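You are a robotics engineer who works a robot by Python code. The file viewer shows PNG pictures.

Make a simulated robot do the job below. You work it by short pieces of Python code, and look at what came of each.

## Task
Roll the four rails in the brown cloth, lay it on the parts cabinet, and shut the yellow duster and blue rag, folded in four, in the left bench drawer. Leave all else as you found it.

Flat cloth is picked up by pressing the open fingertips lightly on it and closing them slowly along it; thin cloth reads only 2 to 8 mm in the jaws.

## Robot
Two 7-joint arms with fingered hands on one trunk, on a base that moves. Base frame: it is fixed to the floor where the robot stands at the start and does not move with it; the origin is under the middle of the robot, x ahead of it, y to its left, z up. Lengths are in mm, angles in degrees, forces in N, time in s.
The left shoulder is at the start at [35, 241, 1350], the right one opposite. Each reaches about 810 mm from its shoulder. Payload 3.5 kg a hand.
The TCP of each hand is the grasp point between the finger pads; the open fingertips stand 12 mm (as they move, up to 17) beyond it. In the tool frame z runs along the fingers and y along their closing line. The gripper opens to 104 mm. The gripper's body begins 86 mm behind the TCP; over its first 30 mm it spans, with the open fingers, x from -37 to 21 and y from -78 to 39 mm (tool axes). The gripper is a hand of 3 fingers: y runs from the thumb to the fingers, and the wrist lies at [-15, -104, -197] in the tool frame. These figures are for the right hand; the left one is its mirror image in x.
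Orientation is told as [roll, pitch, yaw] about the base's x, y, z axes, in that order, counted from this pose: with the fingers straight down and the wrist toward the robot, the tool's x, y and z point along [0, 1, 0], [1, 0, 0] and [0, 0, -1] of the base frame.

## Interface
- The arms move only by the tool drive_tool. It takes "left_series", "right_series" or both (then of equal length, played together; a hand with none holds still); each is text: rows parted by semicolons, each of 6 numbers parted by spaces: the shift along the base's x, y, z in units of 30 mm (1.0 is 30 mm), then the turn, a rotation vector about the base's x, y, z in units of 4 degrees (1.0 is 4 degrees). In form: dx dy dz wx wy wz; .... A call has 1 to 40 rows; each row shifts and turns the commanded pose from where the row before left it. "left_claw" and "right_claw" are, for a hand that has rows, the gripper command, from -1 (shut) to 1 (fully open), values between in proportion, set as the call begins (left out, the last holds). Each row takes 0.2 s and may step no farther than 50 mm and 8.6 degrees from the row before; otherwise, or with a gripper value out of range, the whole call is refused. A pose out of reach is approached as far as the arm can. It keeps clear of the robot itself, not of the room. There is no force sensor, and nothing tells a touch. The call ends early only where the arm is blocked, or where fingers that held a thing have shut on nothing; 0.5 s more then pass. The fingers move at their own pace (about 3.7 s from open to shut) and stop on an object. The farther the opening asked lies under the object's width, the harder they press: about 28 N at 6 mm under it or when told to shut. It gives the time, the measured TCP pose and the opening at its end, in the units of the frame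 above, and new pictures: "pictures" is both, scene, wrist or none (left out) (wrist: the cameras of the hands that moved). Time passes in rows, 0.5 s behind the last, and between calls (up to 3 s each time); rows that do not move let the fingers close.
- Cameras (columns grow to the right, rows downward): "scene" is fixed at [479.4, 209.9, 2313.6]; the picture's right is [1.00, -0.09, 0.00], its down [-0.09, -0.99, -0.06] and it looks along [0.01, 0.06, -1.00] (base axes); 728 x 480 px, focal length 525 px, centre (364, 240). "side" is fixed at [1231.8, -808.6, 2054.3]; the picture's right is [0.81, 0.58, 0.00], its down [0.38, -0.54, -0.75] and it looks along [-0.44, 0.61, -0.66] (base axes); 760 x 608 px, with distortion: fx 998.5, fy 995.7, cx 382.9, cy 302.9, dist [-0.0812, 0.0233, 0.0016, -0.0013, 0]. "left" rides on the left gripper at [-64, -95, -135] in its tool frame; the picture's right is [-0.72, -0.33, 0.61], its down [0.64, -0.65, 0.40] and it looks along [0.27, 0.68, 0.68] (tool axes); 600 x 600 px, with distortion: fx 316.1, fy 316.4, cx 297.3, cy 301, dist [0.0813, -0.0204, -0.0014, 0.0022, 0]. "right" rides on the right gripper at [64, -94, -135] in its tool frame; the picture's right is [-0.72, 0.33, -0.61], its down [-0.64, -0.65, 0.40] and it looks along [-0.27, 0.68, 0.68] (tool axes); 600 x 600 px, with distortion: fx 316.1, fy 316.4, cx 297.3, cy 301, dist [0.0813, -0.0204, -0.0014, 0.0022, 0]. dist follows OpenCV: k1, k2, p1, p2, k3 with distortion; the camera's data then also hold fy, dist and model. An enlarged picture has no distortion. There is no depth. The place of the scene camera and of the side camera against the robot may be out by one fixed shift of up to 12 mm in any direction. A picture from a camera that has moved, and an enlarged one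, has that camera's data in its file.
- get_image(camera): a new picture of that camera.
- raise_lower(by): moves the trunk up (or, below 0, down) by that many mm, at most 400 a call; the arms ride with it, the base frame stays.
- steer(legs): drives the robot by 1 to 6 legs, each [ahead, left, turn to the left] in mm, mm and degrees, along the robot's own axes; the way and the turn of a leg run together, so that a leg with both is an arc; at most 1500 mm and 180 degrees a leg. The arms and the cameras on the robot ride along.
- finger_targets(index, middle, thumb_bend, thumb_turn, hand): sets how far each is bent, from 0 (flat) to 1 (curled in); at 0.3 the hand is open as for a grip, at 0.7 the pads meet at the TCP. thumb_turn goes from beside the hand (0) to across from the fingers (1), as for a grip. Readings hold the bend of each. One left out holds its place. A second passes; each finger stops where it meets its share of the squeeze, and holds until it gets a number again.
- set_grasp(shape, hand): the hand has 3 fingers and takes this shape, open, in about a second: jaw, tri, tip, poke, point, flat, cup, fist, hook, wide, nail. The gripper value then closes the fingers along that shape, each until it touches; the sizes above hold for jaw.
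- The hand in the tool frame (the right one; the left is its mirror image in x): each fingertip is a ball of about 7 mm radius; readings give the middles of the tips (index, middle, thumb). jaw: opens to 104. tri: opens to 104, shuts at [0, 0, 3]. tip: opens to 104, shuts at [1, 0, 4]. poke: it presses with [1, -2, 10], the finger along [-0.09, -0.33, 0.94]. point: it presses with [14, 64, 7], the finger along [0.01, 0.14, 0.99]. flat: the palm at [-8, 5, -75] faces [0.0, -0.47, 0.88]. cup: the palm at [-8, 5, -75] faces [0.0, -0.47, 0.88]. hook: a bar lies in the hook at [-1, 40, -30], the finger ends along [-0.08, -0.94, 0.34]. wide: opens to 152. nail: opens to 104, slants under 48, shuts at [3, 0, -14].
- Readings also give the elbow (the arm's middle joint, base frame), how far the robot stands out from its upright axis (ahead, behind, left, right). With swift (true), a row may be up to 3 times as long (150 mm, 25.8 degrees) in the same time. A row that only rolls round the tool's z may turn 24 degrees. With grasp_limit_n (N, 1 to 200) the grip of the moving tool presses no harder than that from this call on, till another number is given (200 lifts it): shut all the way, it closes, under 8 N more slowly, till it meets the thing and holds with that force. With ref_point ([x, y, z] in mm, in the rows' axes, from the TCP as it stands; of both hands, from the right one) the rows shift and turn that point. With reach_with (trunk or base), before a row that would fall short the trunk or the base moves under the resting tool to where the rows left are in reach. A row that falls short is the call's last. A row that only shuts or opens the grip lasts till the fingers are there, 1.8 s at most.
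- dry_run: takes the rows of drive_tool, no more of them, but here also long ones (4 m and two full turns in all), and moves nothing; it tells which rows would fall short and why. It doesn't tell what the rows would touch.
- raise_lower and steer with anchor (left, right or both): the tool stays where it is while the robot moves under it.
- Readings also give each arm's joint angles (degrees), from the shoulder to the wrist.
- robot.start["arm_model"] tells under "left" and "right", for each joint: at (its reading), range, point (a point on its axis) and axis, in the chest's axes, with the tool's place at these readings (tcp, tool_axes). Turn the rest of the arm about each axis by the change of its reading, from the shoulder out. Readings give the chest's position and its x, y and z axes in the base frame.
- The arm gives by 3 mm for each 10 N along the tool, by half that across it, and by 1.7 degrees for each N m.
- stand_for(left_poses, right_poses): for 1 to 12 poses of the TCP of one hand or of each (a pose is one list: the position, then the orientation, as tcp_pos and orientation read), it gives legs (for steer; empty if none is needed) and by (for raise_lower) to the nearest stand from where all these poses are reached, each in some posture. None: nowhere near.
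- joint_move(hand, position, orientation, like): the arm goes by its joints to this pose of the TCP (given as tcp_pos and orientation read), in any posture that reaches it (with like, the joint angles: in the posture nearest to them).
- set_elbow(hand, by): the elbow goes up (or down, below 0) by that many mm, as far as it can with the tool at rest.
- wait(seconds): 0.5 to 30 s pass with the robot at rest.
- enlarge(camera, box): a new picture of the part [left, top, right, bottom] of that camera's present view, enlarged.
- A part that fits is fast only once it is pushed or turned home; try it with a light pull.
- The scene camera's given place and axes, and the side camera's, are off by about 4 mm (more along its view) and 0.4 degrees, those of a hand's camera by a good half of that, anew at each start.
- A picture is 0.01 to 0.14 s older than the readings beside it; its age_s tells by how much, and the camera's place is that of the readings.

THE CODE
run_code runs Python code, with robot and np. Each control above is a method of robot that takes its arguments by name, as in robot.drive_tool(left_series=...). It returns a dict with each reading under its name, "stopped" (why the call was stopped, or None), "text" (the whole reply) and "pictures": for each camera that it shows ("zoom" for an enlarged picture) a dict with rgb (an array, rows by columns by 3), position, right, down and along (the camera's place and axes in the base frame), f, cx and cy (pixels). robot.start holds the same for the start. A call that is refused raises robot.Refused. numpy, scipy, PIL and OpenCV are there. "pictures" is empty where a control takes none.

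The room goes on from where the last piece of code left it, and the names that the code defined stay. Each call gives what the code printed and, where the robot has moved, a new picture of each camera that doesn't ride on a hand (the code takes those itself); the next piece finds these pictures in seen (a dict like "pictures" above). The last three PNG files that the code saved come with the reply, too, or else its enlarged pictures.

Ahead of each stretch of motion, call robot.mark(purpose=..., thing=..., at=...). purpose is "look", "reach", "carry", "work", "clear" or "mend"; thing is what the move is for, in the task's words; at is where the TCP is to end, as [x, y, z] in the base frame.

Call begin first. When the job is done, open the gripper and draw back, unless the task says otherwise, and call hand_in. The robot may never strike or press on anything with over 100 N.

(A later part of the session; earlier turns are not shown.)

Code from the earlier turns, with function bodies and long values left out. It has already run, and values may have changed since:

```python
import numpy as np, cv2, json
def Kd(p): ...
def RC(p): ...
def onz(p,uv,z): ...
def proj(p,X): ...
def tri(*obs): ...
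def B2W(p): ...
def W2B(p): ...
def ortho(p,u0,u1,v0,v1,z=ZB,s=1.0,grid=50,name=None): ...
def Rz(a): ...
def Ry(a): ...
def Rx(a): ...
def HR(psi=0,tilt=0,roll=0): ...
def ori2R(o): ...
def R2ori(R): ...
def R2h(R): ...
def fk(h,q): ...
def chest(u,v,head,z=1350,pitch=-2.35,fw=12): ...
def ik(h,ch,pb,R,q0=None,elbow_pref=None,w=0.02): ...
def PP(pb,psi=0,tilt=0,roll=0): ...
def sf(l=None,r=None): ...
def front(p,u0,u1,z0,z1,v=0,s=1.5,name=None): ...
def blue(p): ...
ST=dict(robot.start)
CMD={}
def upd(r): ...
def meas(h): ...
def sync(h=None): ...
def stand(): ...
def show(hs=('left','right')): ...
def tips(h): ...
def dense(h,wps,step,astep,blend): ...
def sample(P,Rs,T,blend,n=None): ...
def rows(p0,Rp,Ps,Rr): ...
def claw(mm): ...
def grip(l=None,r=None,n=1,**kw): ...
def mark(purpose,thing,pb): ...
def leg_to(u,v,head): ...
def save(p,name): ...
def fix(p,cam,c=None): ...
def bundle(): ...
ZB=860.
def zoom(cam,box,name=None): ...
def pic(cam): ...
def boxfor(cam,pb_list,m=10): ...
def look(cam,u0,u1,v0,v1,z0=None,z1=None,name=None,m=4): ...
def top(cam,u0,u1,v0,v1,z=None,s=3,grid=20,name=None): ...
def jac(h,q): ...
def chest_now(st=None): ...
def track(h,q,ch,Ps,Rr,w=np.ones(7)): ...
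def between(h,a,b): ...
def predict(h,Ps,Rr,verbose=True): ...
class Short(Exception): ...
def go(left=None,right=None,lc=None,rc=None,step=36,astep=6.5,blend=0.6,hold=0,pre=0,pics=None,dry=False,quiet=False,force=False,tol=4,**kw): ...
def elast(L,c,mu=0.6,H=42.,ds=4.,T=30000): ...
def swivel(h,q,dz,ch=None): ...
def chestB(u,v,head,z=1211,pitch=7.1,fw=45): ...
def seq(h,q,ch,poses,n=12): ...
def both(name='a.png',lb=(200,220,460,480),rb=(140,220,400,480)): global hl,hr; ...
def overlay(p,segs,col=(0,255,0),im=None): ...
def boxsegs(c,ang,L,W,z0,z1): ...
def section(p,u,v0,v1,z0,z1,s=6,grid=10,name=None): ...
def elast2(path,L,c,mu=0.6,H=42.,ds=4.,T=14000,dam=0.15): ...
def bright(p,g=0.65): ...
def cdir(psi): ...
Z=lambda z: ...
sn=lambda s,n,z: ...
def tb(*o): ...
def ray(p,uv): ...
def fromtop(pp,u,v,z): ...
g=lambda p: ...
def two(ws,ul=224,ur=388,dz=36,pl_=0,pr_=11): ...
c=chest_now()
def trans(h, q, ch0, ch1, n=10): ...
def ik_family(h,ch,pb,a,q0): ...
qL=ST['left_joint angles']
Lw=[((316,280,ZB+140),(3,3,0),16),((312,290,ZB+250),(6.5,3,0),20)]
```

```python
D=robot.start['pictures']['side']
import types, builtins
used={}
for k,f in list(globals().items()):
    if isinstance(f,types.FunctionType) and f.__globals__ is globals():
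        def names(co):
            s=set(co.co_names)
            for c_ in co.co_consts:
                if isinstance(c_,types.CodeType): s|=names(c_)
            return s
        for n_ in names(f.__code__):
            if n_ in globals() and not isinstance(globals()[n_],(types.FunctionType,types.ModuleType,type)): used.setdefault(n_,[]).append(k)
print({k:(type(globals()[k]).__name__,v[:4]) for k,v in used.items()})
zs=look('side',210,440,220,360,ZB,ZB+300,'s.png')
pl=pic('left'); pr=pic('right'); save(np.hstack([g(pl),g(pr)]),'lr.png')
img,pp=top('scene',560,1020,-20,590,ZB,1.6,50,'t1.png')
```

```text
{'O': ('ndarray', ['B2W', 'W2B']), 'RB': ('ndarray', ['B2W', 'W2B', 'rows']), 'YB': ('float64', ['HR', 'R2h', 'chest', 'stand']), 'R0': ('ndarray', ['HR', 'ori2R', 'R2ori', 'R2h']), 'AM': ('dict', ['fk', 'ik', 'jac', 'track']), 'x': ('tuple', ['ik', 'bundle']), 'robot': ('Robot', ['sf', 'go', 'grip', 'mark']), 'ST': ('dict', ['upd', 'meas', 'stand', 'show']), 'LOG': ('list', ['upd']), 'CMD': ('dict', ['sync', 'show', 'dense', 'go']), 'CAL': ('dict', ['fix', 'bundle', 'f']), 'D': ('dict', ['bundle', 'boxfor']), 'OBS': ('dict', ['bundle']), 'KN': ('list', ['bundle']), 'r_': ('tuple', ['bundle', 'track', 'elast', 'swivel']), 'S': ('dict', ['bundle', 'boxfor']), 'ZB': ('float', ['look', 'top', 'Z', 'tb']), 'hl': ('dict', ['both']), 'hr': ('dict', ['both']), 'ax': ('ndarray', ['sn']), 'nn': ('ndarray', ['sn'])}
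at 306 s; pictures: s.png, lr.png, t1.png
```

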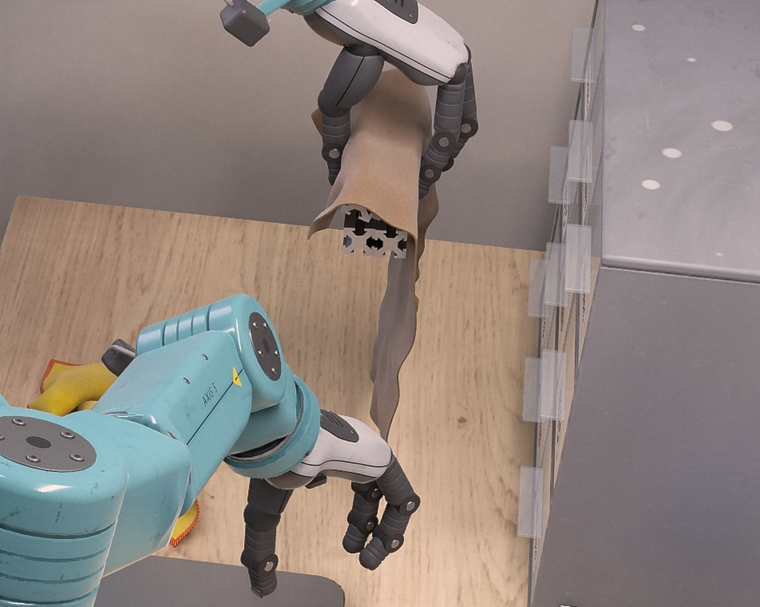

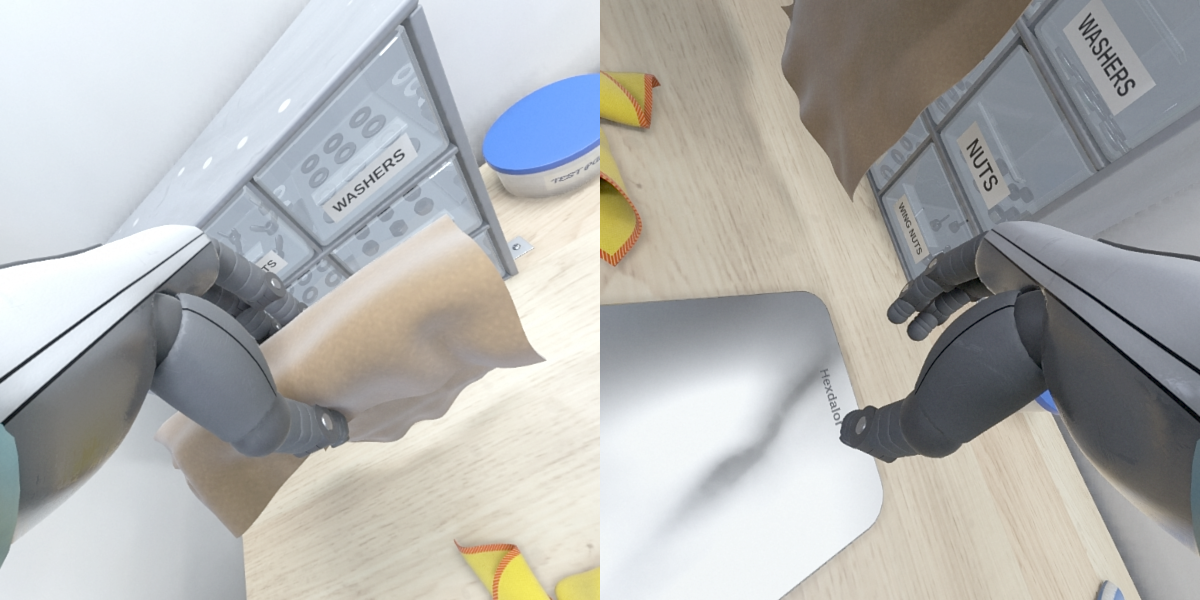

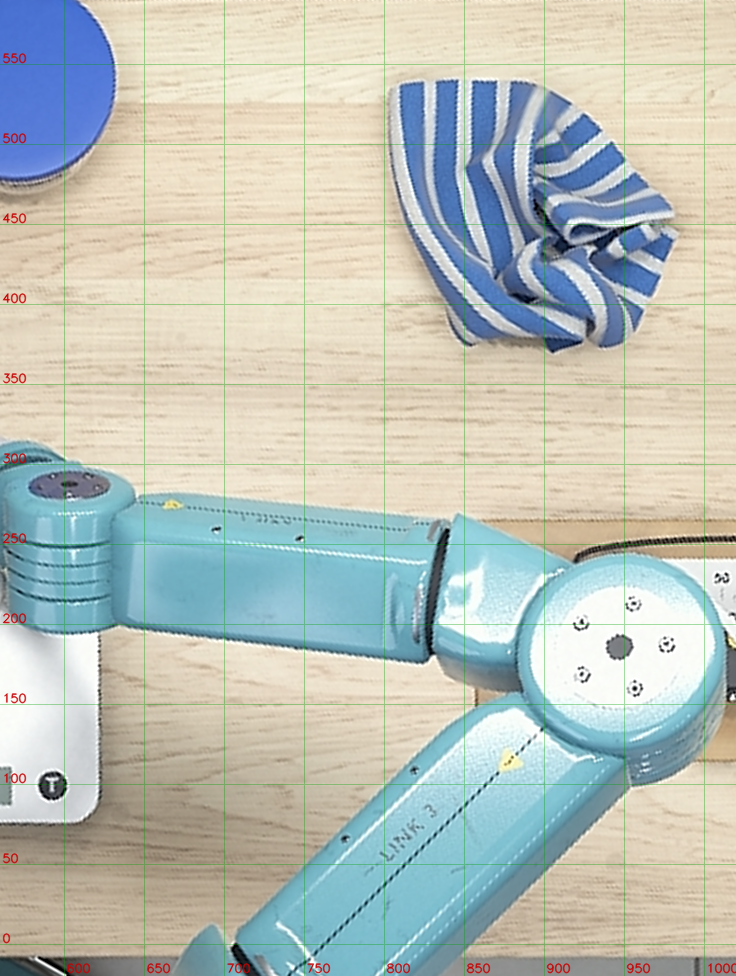

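```python
o,d=ray(pr,(253,203)); ob=W2B(o); db=W2B(o+d)-ob
for v in (290,300,310): t=(v-ob[1])/db[1]; print(ob+t*db-[0,0,ZB])
leg=leg_to(738,-235,0); print(leg)
mark('carry','rails in the brown cloth',(786,290,ZB+250))
r=robot.steer(legs=[leg[0]]); upd(r); print(r['stopped']); sync(); show()
for h in CMD: CMD[h]=(CMD[h][0]+[0,0,0.8],CMD[h][1])
zs=look('side',640,900,220,360,ZB,ZB+300,'s.png')
pl=pic('left'); pr=pic('right'); save(np.hstack([g(pl),g(pr)]),'lr.png')
img,pp=top('scene',560,1020,-20,450,ZB,2,50,'t1.png')
```

```text
[422.  290.   88.5]
[413.1 300.   78.2]
[404.1 310.   67.9]
([-64.91359670126536, -286.95283971885317, -19.85], [-112.83471684283238, -270.11431802101635, -19.85])
None
left tcp [ 782.6  294.8 1109.1] ang [-12.9   2.8   0.1] open 22.1 elbow [ 491.9  132.7 1189. ] q [ 91.1   5.5 -65.4  93.1  47.1 -97.5  60.7] err [0. 0. 0.]
right tcp [984.8 202.2 954.9] ang [20.9 -0.  -0.3] open 56.3 elbow [1256.7  -41.8 1232. ] q [ 116.3   71.5 -124.5  133.3   51.5  -49.1   56.5] err [0. 0. 0.]
stand [ 740.2 -233.2    0.6] chest [ 740.  -185.5 1211. ] t 317.3 stopped None
at 319 s; pictures: scene, side, s.png, lr.png, t1.png
```

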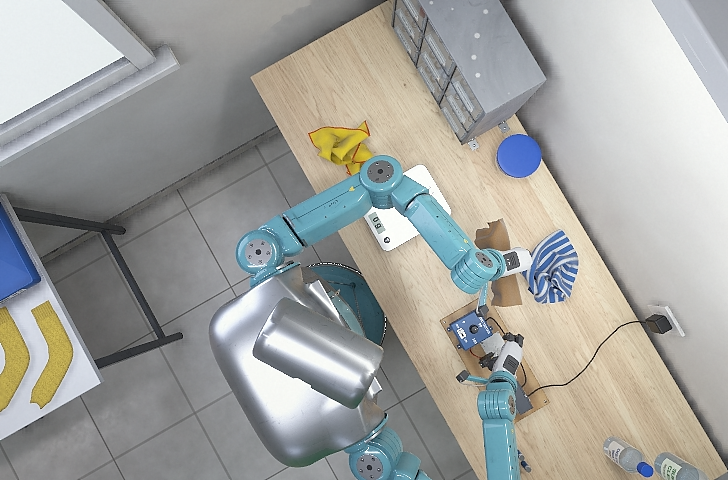

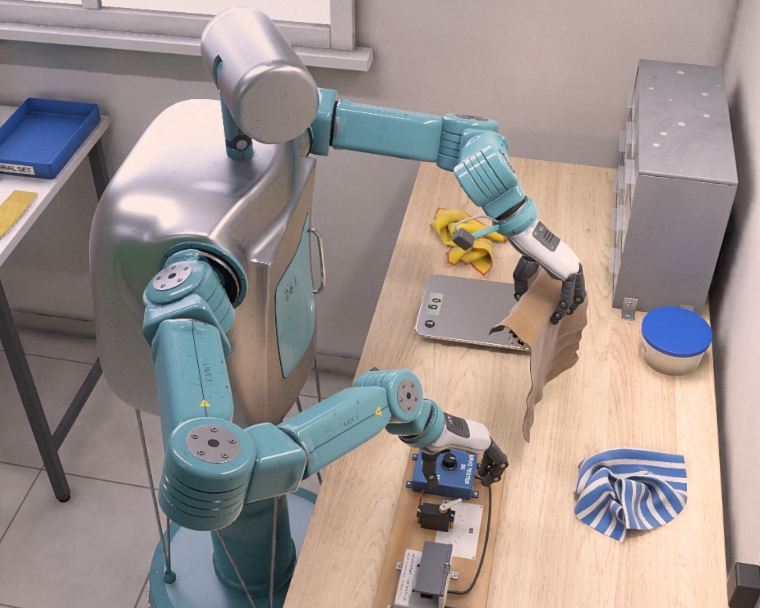

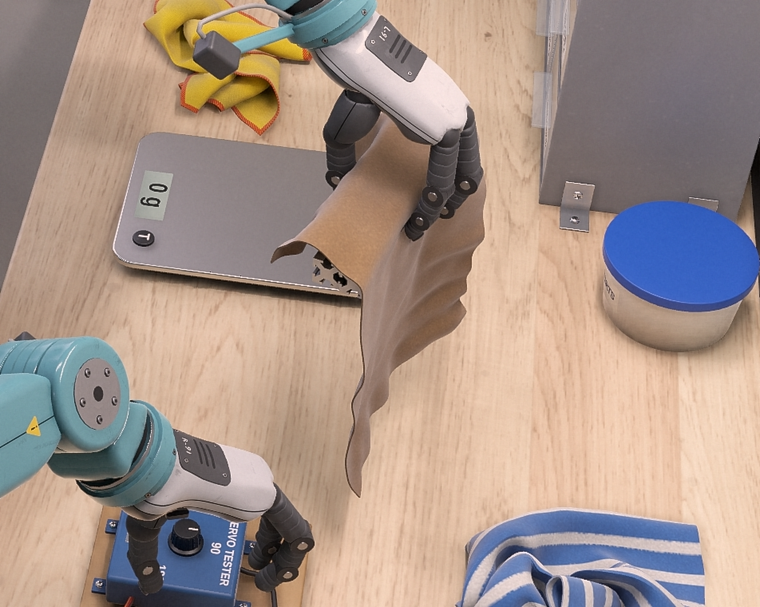

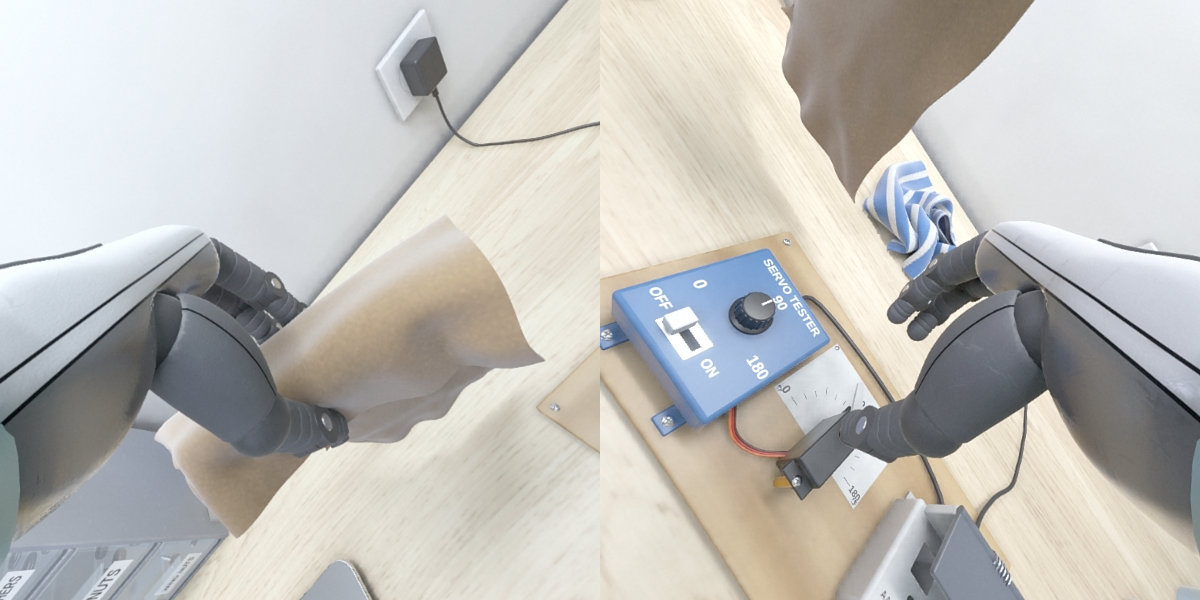

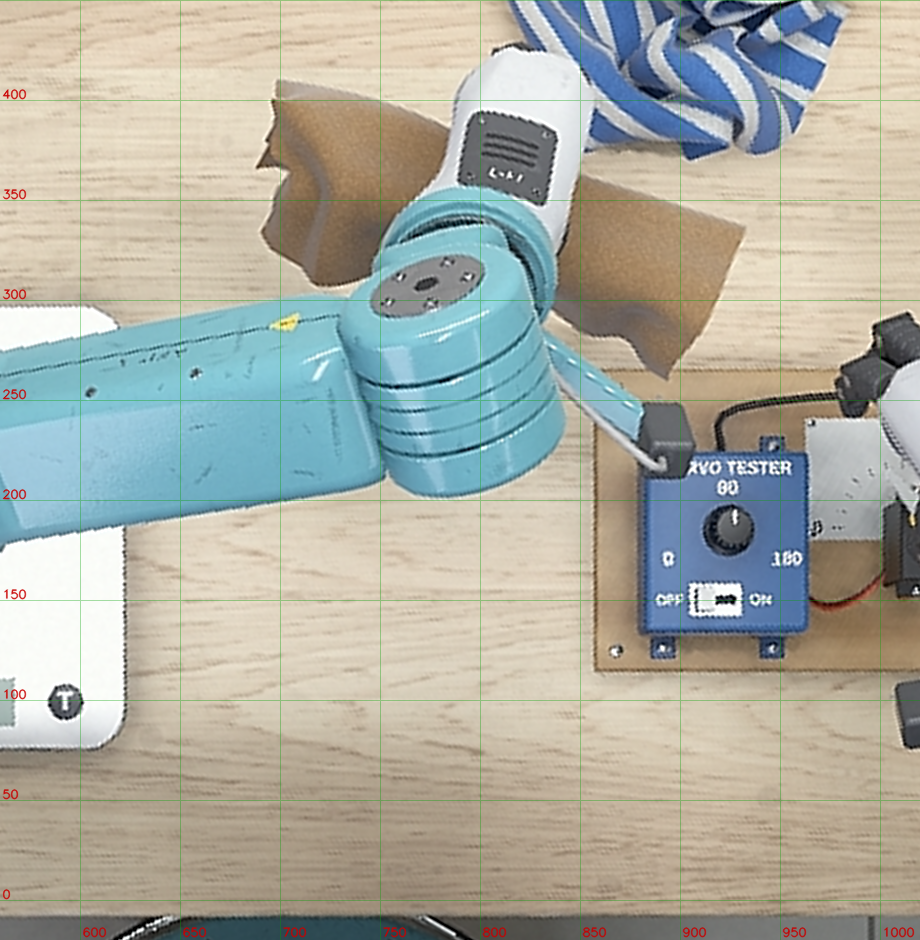

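```python
c1=tb((pr,(253,203)),(zs,(359,497))); c2=tb((pr,(181,7)),(zs,(467,312)))
print(c1,tri((pr,(253,203)),(zs,(359,497)))[1],c2,tri((pr,(181,7)),(zs,(467,312)))[1])
p,R=meas('left'); a=np.radians(-12.9-6.5); e1=np.array([np.cos(a),np.sin(a),0]); e2=np.array([-np.sin(a),np.cos(a),0])
for c in (c1,c2): d=c+[0,0,ZB]-p; print('rel',d@e1,d@e2,d[2])
c3=tb((pl,(546,360)),(zs,(272,262))); d=c3+[0,0,ZB]-p; print('inner right corner',d@e1,d@e2,d[2],tri((pl,(546,360)),(zs,(272,262)))[1])
q0=ST['left_joint angles']
seq('left',q0,chest_now(),[('td',(742,130,ZB+185),(6.5,3,0)),('mid',(742,200,ZB+105),(6.5,3,0)),('end',(742,290,ZB+19),(6.5,3,0)),('pinch',(655,170,ZB+13),(0,0,0)),('over',(655,380,ZB+50),(0,0,0))])
seq('right',ST['right_joint angles'],chest_now(),[('pinch',(825,170,ZB+13),(8,0,0)),('up',(825,250,ZB+130),(8,0,0)),('over',(825,380,ZB+50),(8,0,0))])
```

```text
[871.6 293.6  59.8] [0.1, 0.1] [675.1 357.5  62.1] [0.3, 0.3]
rel 84.31194741171647 28.449394967114152 -189.29999999999995
rel -122.25640120235575 23.45166039481814 -186.9999999999999
inner right corner 90.07535267609168 -50.83795055383625 0.20000000000004547 [0.3, 0.3]
left td q [ 101.1    7.1  -86.7  128.6   61.7 -113.4  120.1] elbow [ 486.4  132.8 1231.6] min u 477 wrist [ 740.    14.5 1236.5] err 0.0
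left mid q [ 94.8  10.8 -98.3 116.8  47.  -98.7 111.6] elbow [ 466.4  131.7 1192.6] min u 466 wrist [ 739.9   84.5 1156.5] err 0.2
left end q [  87.5    8.9 -105.    92.9   38.5  -79.6  102.1] elbow [ 476.   127.6 1151.2] min u 465 wrist [ 739.8  174.4 1070.5] err 0.2
left pinch q [  87.7   28.5 -111.8  128.    30.7  -85.9  109.6] elbow [ 375.   101.7 1153. ] min u 375 wrist [ 640.    65.7 1070.3] err 0.2
left over q [  94.    19.8 -104.9   81.5   51.9  -60.    76.7] elbow [ 419.3  122.3 1185.5] min u 374 wrist [ 639.9  275.7 1107.3] err 0.0
right pinch q [  91.9   31.6 -116.7  130.2   29.1  -78.7  106.5] elbow [1112.6  107.6 1171.2] min u 1113 wrist [ 854.5   68.6 1070.3] err 0.0
right up q [ 107.8   34.2 -106.3  121.    54.3  -72.3   88.7] elbow [1123.1  101.6 1249.9] min u 1114 wrist [ 854.5  148.6 1187.3] err 0.0
right over q [  96.9   23.4 -109.2   84.    54.7  -52.9   71.4] elbow [1071.1  126.5 1198. ] min u 1071 wrist [ 854.4  278.6 1107.3] err 0.2
at 319 s; pictures: none, as the robot has not moved
```

```python
A6=(6.5,3,0)
mark('work','rails in the brown cloth',(755,296,ZB+19))
Lw=[((760,140,ZB+225),A6,24),((756,104,ZB+198),A6,14),((756,112,ZB+186),A6,8),((756,150,ZB+170),A6,10),((755,215,ZB+104),A6,14)]
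if go(left=Lw,dry=True):
    go(left=Lw)
    zs=look('side',630,880,90,330,ZB,ZB+150,'s.png')
    pl=pic('left'); pr=pic('right'); save(np.hstack([g(pl),g(pr)]),'lr.png')
```

```text
25 rows: ['every row is in reach']
left pred elbow end [ 479.   133.2 1201.8] leftmost [ 479.   133.2 1201.8] lowest z 1178 q end [ 96.7   8.4 -99.9 111.8  48.4 -95.2 110.8] err 0.2
left tcp [754.6 215.  963.5] ang [6.5 3.1 0.1] open 22.1 elbow [ 486.5  132.9 1232. ] q [ 103.     6.9 -105.7  111.8   52.7  -90.   115.2] err [-0.4  0.  -0.5]
stand [ 740.3 -233.2    0.6] chest [ 739.8 -185.5 1210.8] t 325.2 stopped None
at 326 s; pictures: scene, side, s.png, lr.png
```

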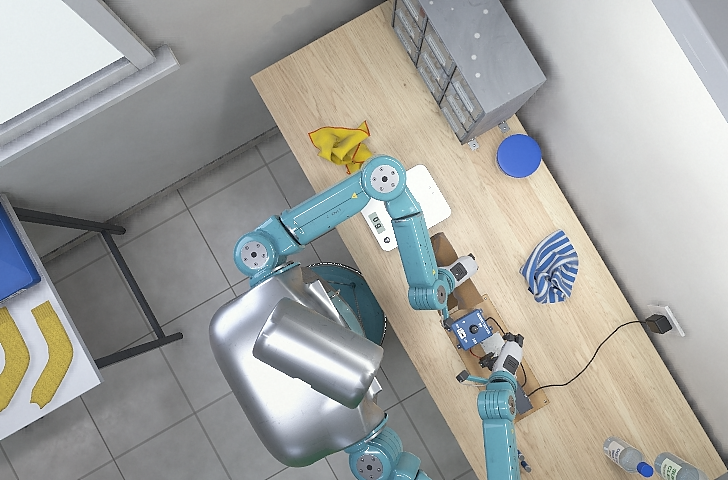

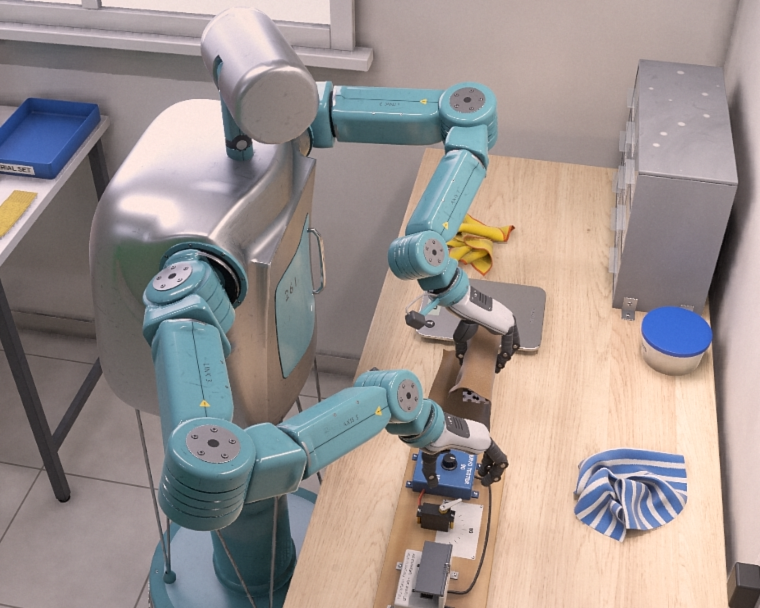

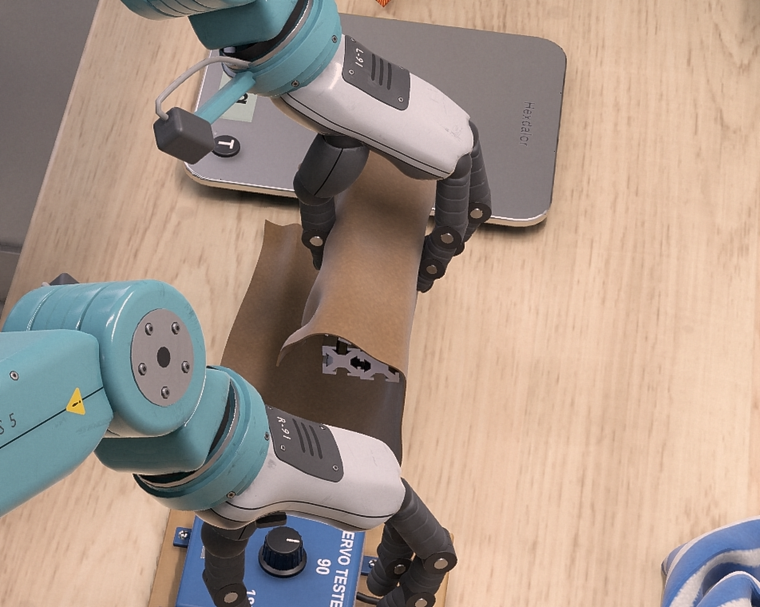

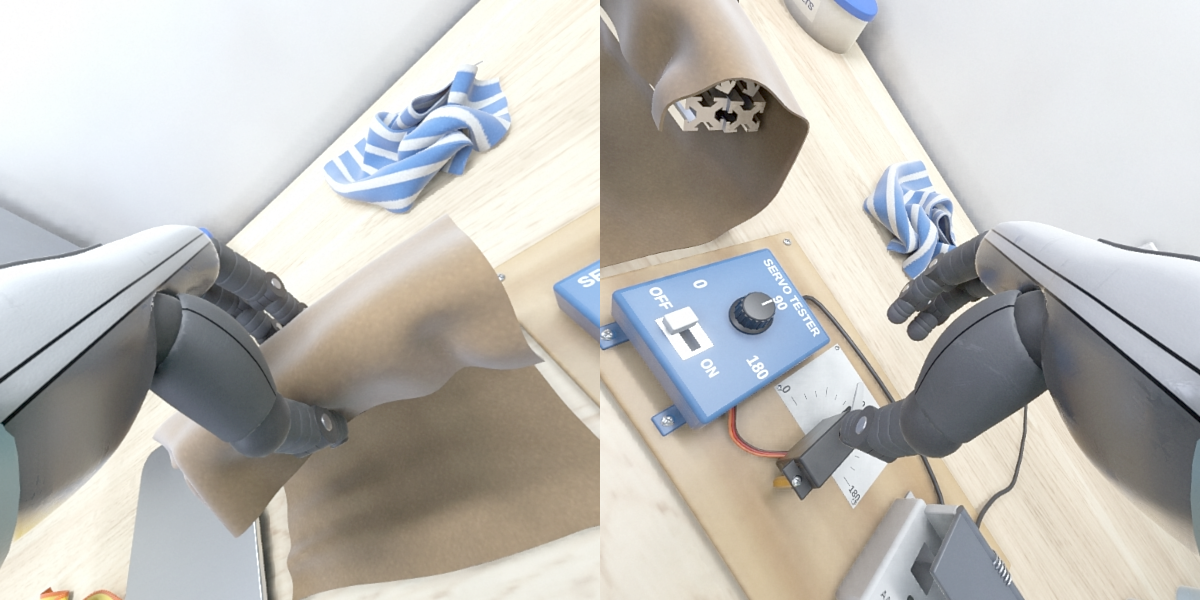

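```python
go(left=[((755,268,ZB+56),A6,14),((755,294,ZB+32),A6,10),((755,298,ZB+22),A6,5)])
zs=look('side',640,870,220,330,ZB,ZB+60,'s.png')
pl=pic('left'); pr=pic('right'); save(np.hstack([g(pl),g(pr)]),'lr.png')
img,pp=top('scene',600,900,100,380,ZB+2,3,10,'t1.png')
```

```text
left tcp [755.2 297.7 883.4] ang [6.6 3.  0.1] open 22.1 elbow [ 499.5  132.5 1180.9] q [  94.     4.2 -111.8   89.1   45.2  -74.5  105.9] err [ 0.2 -0.3  1.4]
stand [ 740.3 -233.2    0.6] chest [ 739.8 -185.6 1210.5] t 332.8 stopped None
at 335 s; pictures: scene, side, s.png, lr.png, t1.png
```

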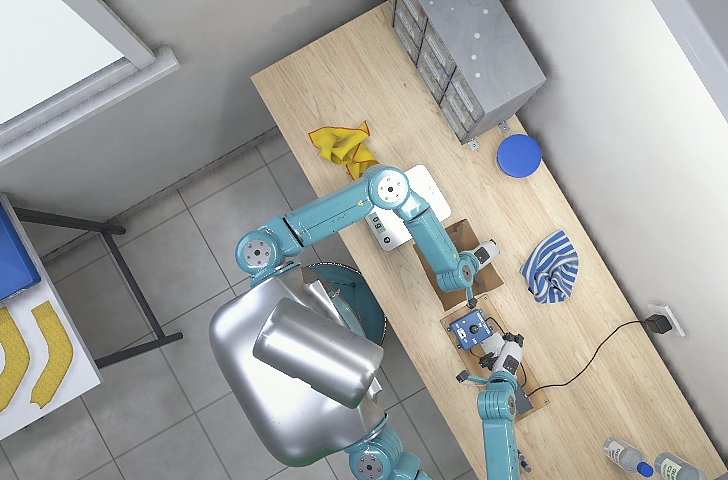

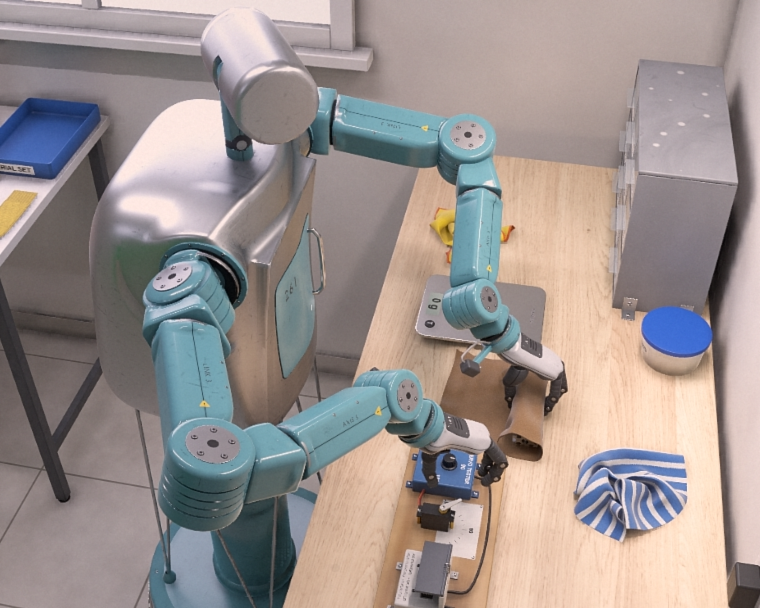

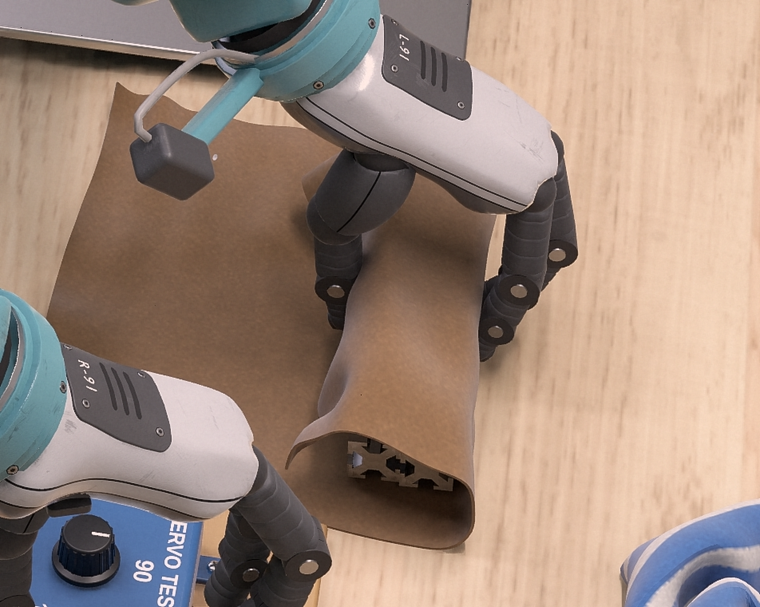

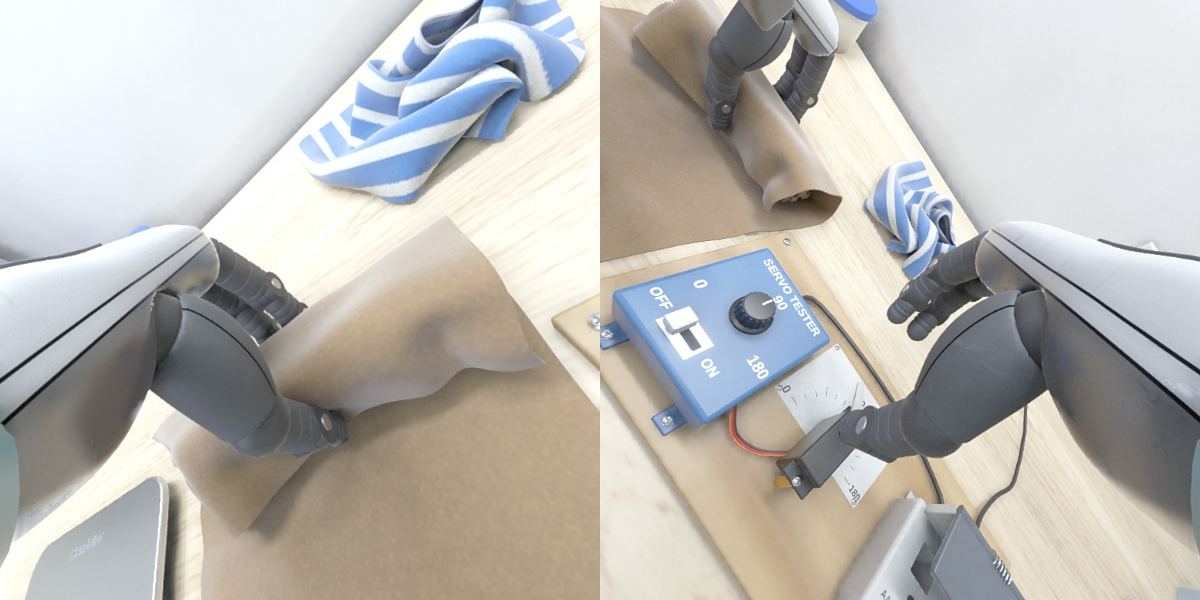

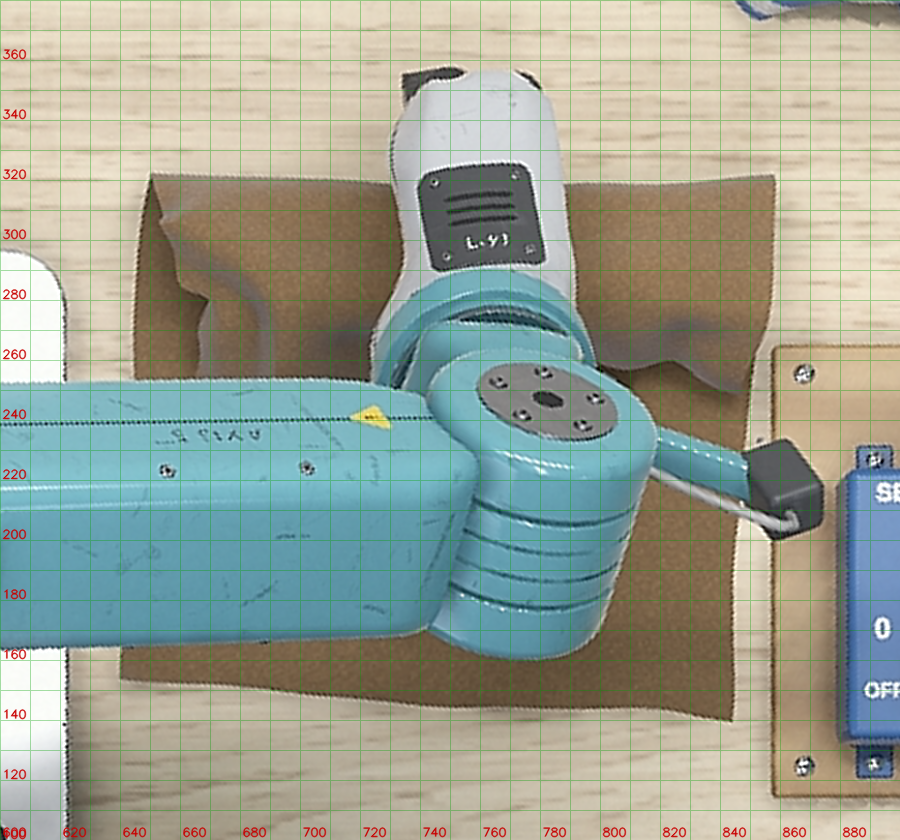

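```python
def onu(p,uv,u):
    o,d=ray(p,uv); ob=W2B(o); db=W2B(o+d)-ob; return ob+(u-ob[0])/db[0]*db-[0,0,ZB]
def onv(p,uv,v):
    o,d=ray(p,uv); ob=W2B(o); db=W2B(o+d)-ob; return ob+(v-ob[1])/db[1]*db-[0,0,ZB]
print(onu(zs,(349,477),828.5),onu(zs,(452,492),830.5))
z2=look('right',800,860,250,320,ZB,ZB+45); save(bright(z2),'r.png')
z3=look('side',810,860,250,320,ZB,ZB+45); save(bright(z3),'s.png')
print(tips('left')-[0,0,ZB])
```

```text
[828.5 269.4   3. ] [830.5 308.2   5.6]
[[763.4 311.3  18.9]
 [742.4 312.1  18.5]
 [757.6 261.8  19.1]]
at 339 s; pictures: r.png, s.png
```

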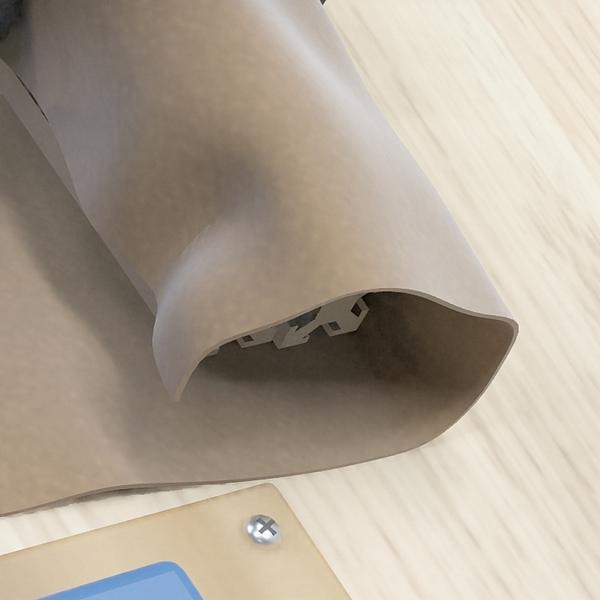

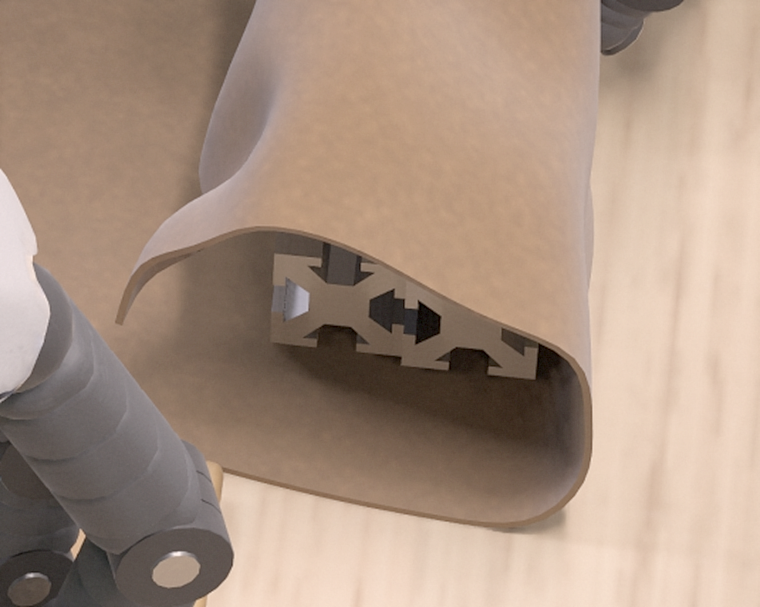

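```python
print(tb((z3,(402,365)),(z2,(280,349))),tb((z3,(535,378)),(z2,(355,330))))
go(left=[((755,298,ZB+19.2),A6,2)])
print(tips('left')-[0,0,ZB])
z2=look('right',800,860,250,320,ZB,ZB+45); 
z3=look('side',810,860,250,320,ZB,ZB+45); save(bright(z3),'s.png'); save(bright(z2),'r.png')
z4=zoom('left',[130,380,350,600]); save(bright(z4),'l.png')
```

```text
[827.9 288.3   1.7] [827.1 308.2   2.4]
left tcp [755.2 297.8 882.7] ang [6.6 2.9 0.1] open 22.1 elbow [ 499.5  132.5 1180. ] q [  93.9    4.2 -111.8   88.9   45.3  -74.4  105.7] err [ 0.2 -0.2  3.5]
stand [ 740.3 -233.2    0.6] chest [ 739.8 -186.  1210.5] t 343.0 stopped None
[[763.4 311.4  18.2]
 [742.3 312.2  17.8]
 [757.6 261.9  18.5]]
at 344 s; pictures: scene, side, s.png, r.png, l.png
```

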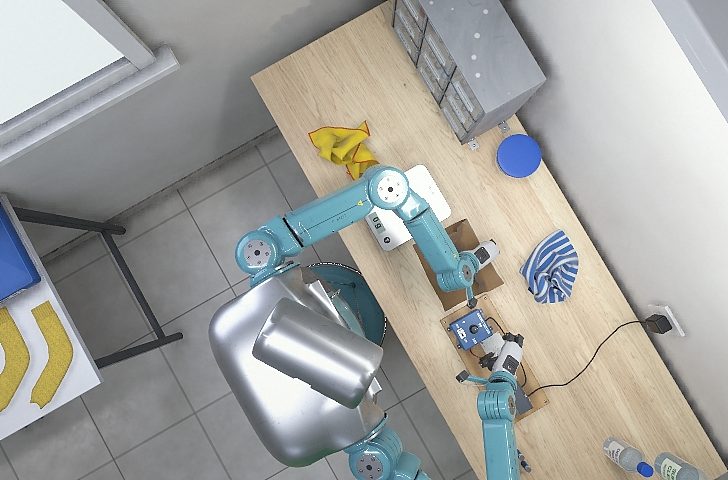

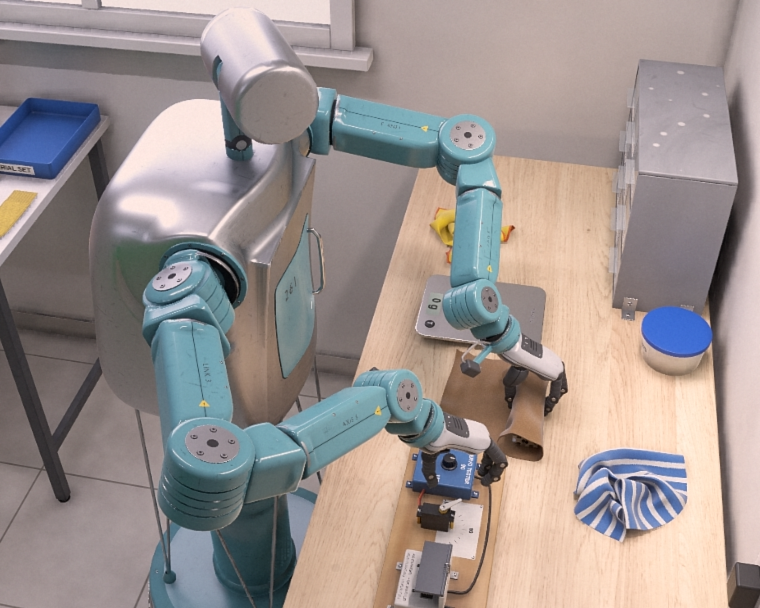

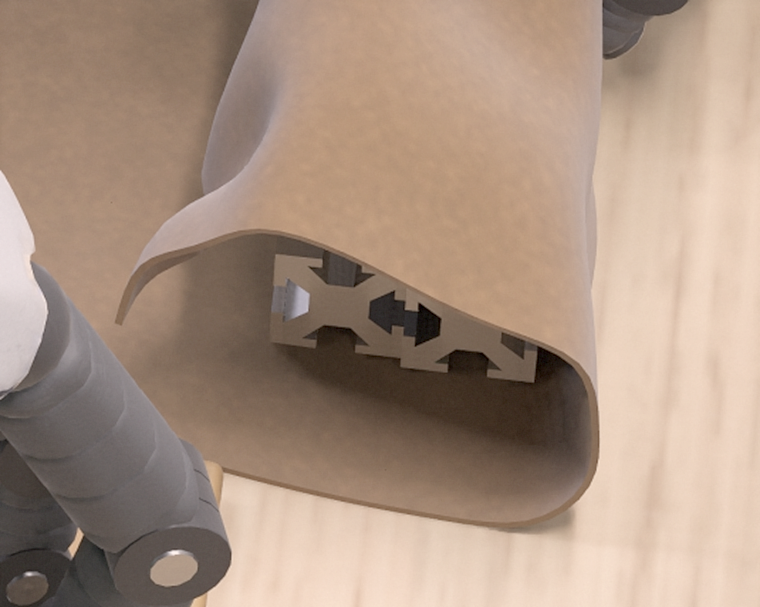

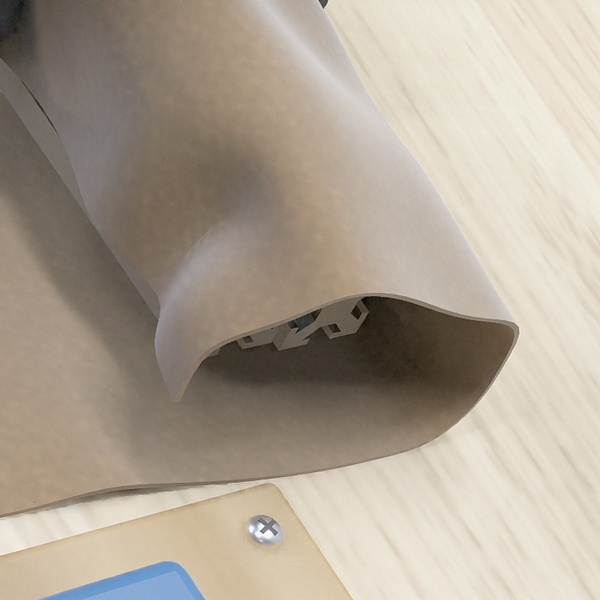

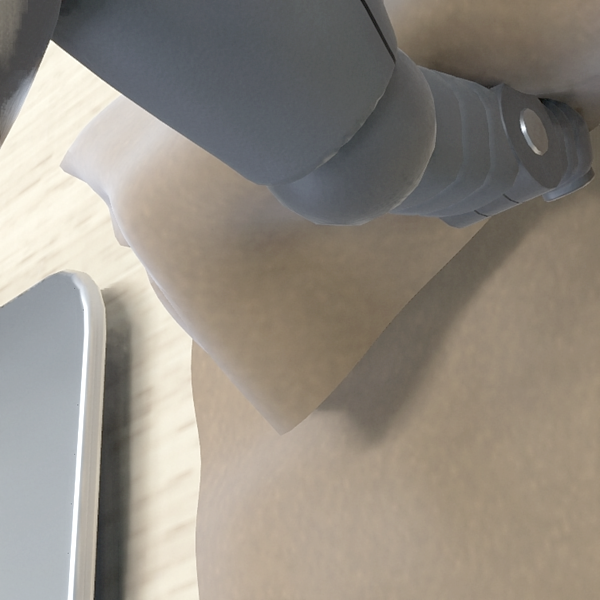

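```python
ps=pic('scene')
for uv in ((181,337),(122,231),(97,363)): print('floor',W2B(onz(ps,uv,0)))
for z in (700,800,900): print('table corner',z,W2B(onz(ps,(101,380),z)))
mark('work','rails in the brown cloth',(755,113,ZB+23))
go(left=[((755,297,ZB+26.0),A6,3),((755,250,ZB+26.0),A6,8)],blend=0.2)
zs=look('side',630,880,80,310,ZB,ZB+60,'s.png')
img,pp=top('scene',600,900,40,340,ZB+2,3,10,'t1.png')
```

```text
floor [ 490.2 -840.3    0. ]
floor [ -49.1 -845.7    0. ]
floor [  407.5 -1213.5     0. ]
table corner 700 [ 528.1 -859.5  700. ]
table corner 800 [ 534.9 -806.2  800. ]
table corner 900 [ 541.6 -752.9  900. ]
left tcp [754.7 250.1 885.7] ang [6.5 3.2 0.1] open 22.1 elbow [ 494.1  132.8 1183. ] q [  94.2    5.2 -112.3  100.1   43.3  -81.3  113.3] err [-0.3  0.1 -0.3]
stand [ 740.3 -233.2    0.6] chest [ 739.8 -185.6 1211.4] t 346.2 stopped None
at 347 s; pictures: scene, side, s.png, t1.png
```

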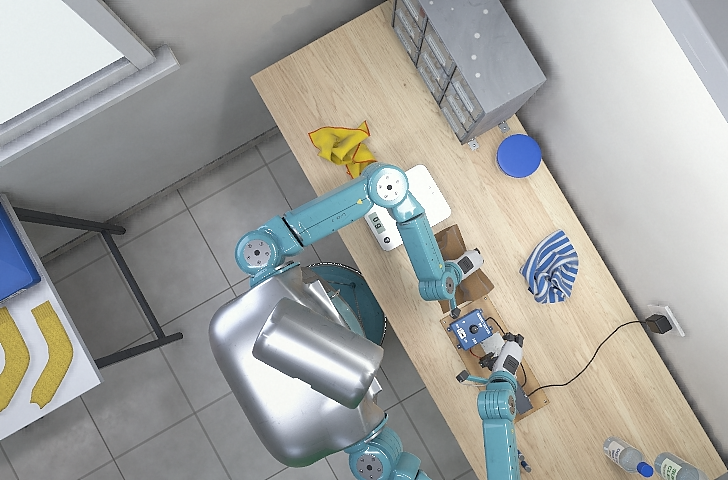

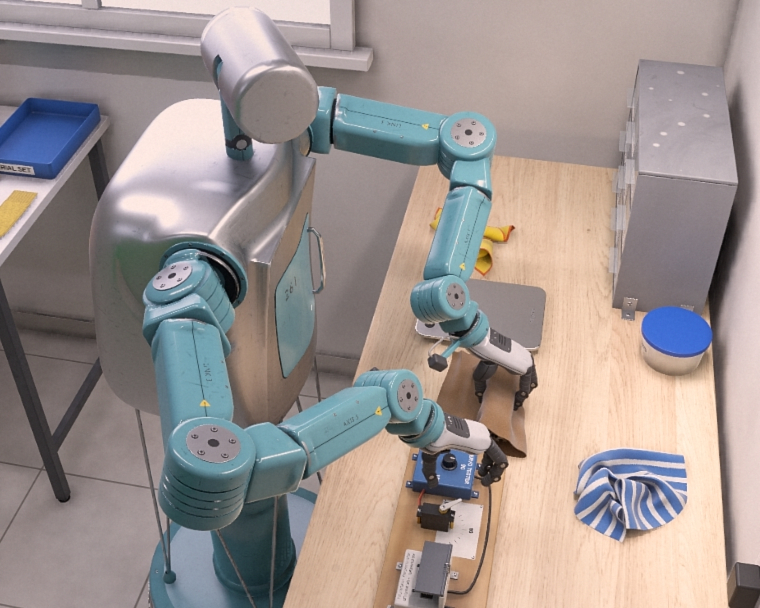

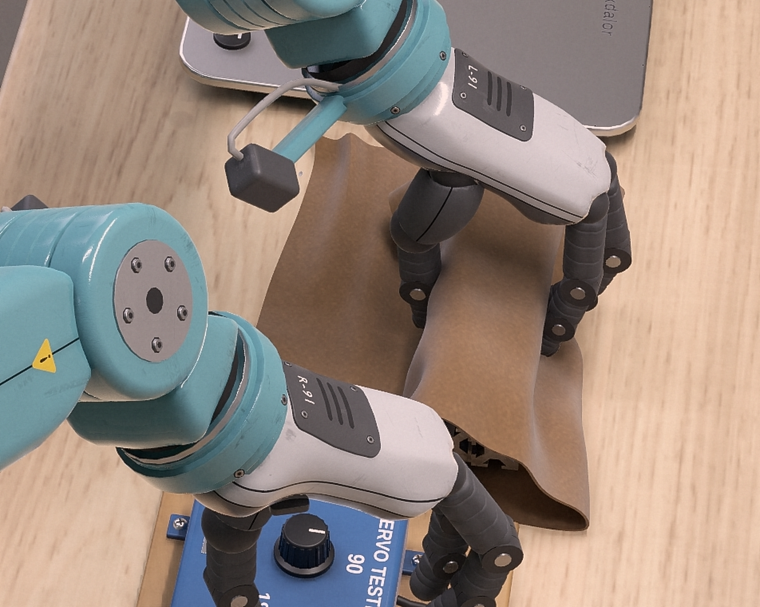

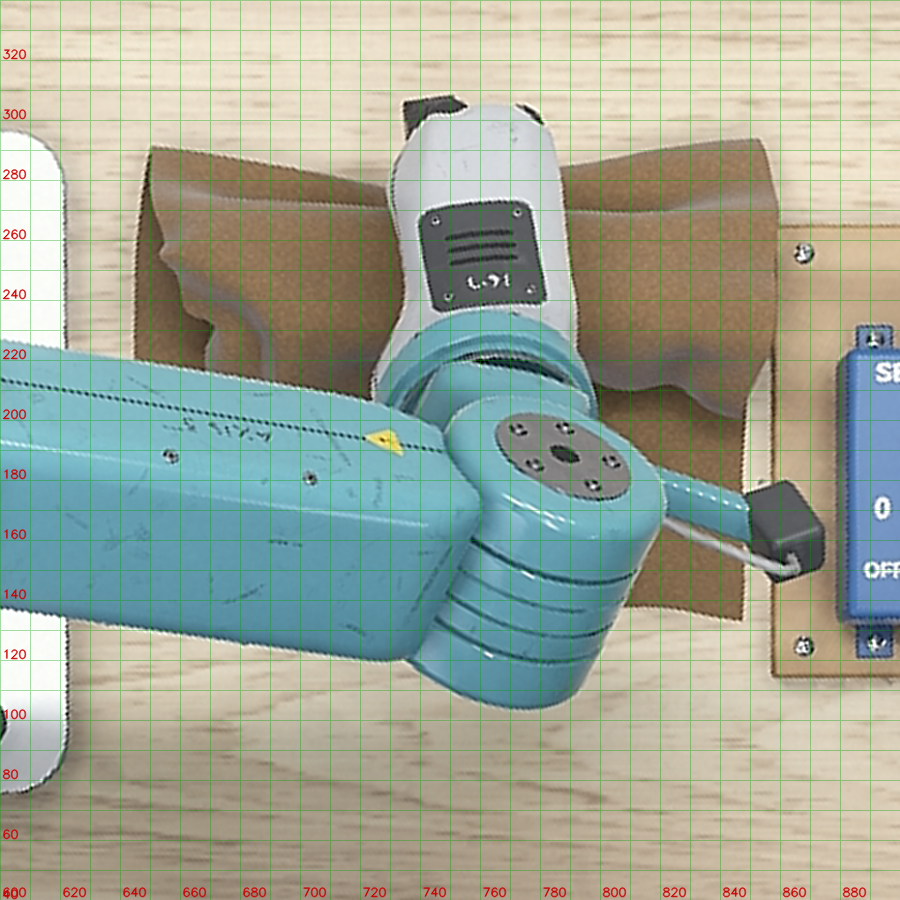

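```python
Lw=[((755,245,ZB+60),A6,10),((755,200,ZB+150),A6,20),((755,172,ZB+208),A6,20)]
if go(left=Lw,dry=True):
    go(left=Lw)
    r=robot.steer(legs=[leg_to(740,-450,0)[0]]); upd(r); print(r['stopped']); sync(); show()
    for h in CMD: CMD[h]=(CMD[h][0]+[0,0,0.5],CMD[h][1])
    zs=look('side',630,880,-100,60,ZB-30,ZB+260,'s.png')
    pl=pic('left'); pr=pic('right'); save(np.hstack([g(pl),g(pr)]),'lr.png')
```

```text
14 rows: ['every row is in reach']
left pred elbow end [ 482.7  122.5 1289.4] leftmost [ 482.   127.4 1268.8] lowest z 1185 q end [ 112.7    7.8  -92.2  119.2   67.6 -100.3  115.1] err 0.1
left tcp [ 755.2  171.2 1067.7] ang [6.5 3.1 0.1] open 22.1 elbow [ 483.4  121.1 1292. ] q [113.4   7.6 -92.7 119.4  68.  -99.9 115.5] err [ 0.2 -0.8 -0.3]
stand [ 740.3 -233.2    0.6] chest [ 739.8 -185.6 1211.1] t 354.1 stopped None
None
left tcp [ 760.8  -44.4 1068. ] ang [5.7 3.1 0.1] open 22.1 elbow [ 487.9  -90.4 1292. ] q [113.4   7.6 -92.7 119.3  68.  -99.8 115.4] err [0. 0. 0.]
right tcp [990.5 -16.9 955.3] ang [20.2 -0.  -0.3] open 56.3 elbow [1259.9 -263.7 1232. ] q [ 116.3   71.5 -124.5  133.3   51.5  -49.1   56.5] err [0. 0. 0.]
stand [ 744.3 -445.1    0.1] chest [ 740.5 -401.4 1211.1] t 356.2 stopped None
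at 357 s; pictures: scene, side, s.png, lr.png
```

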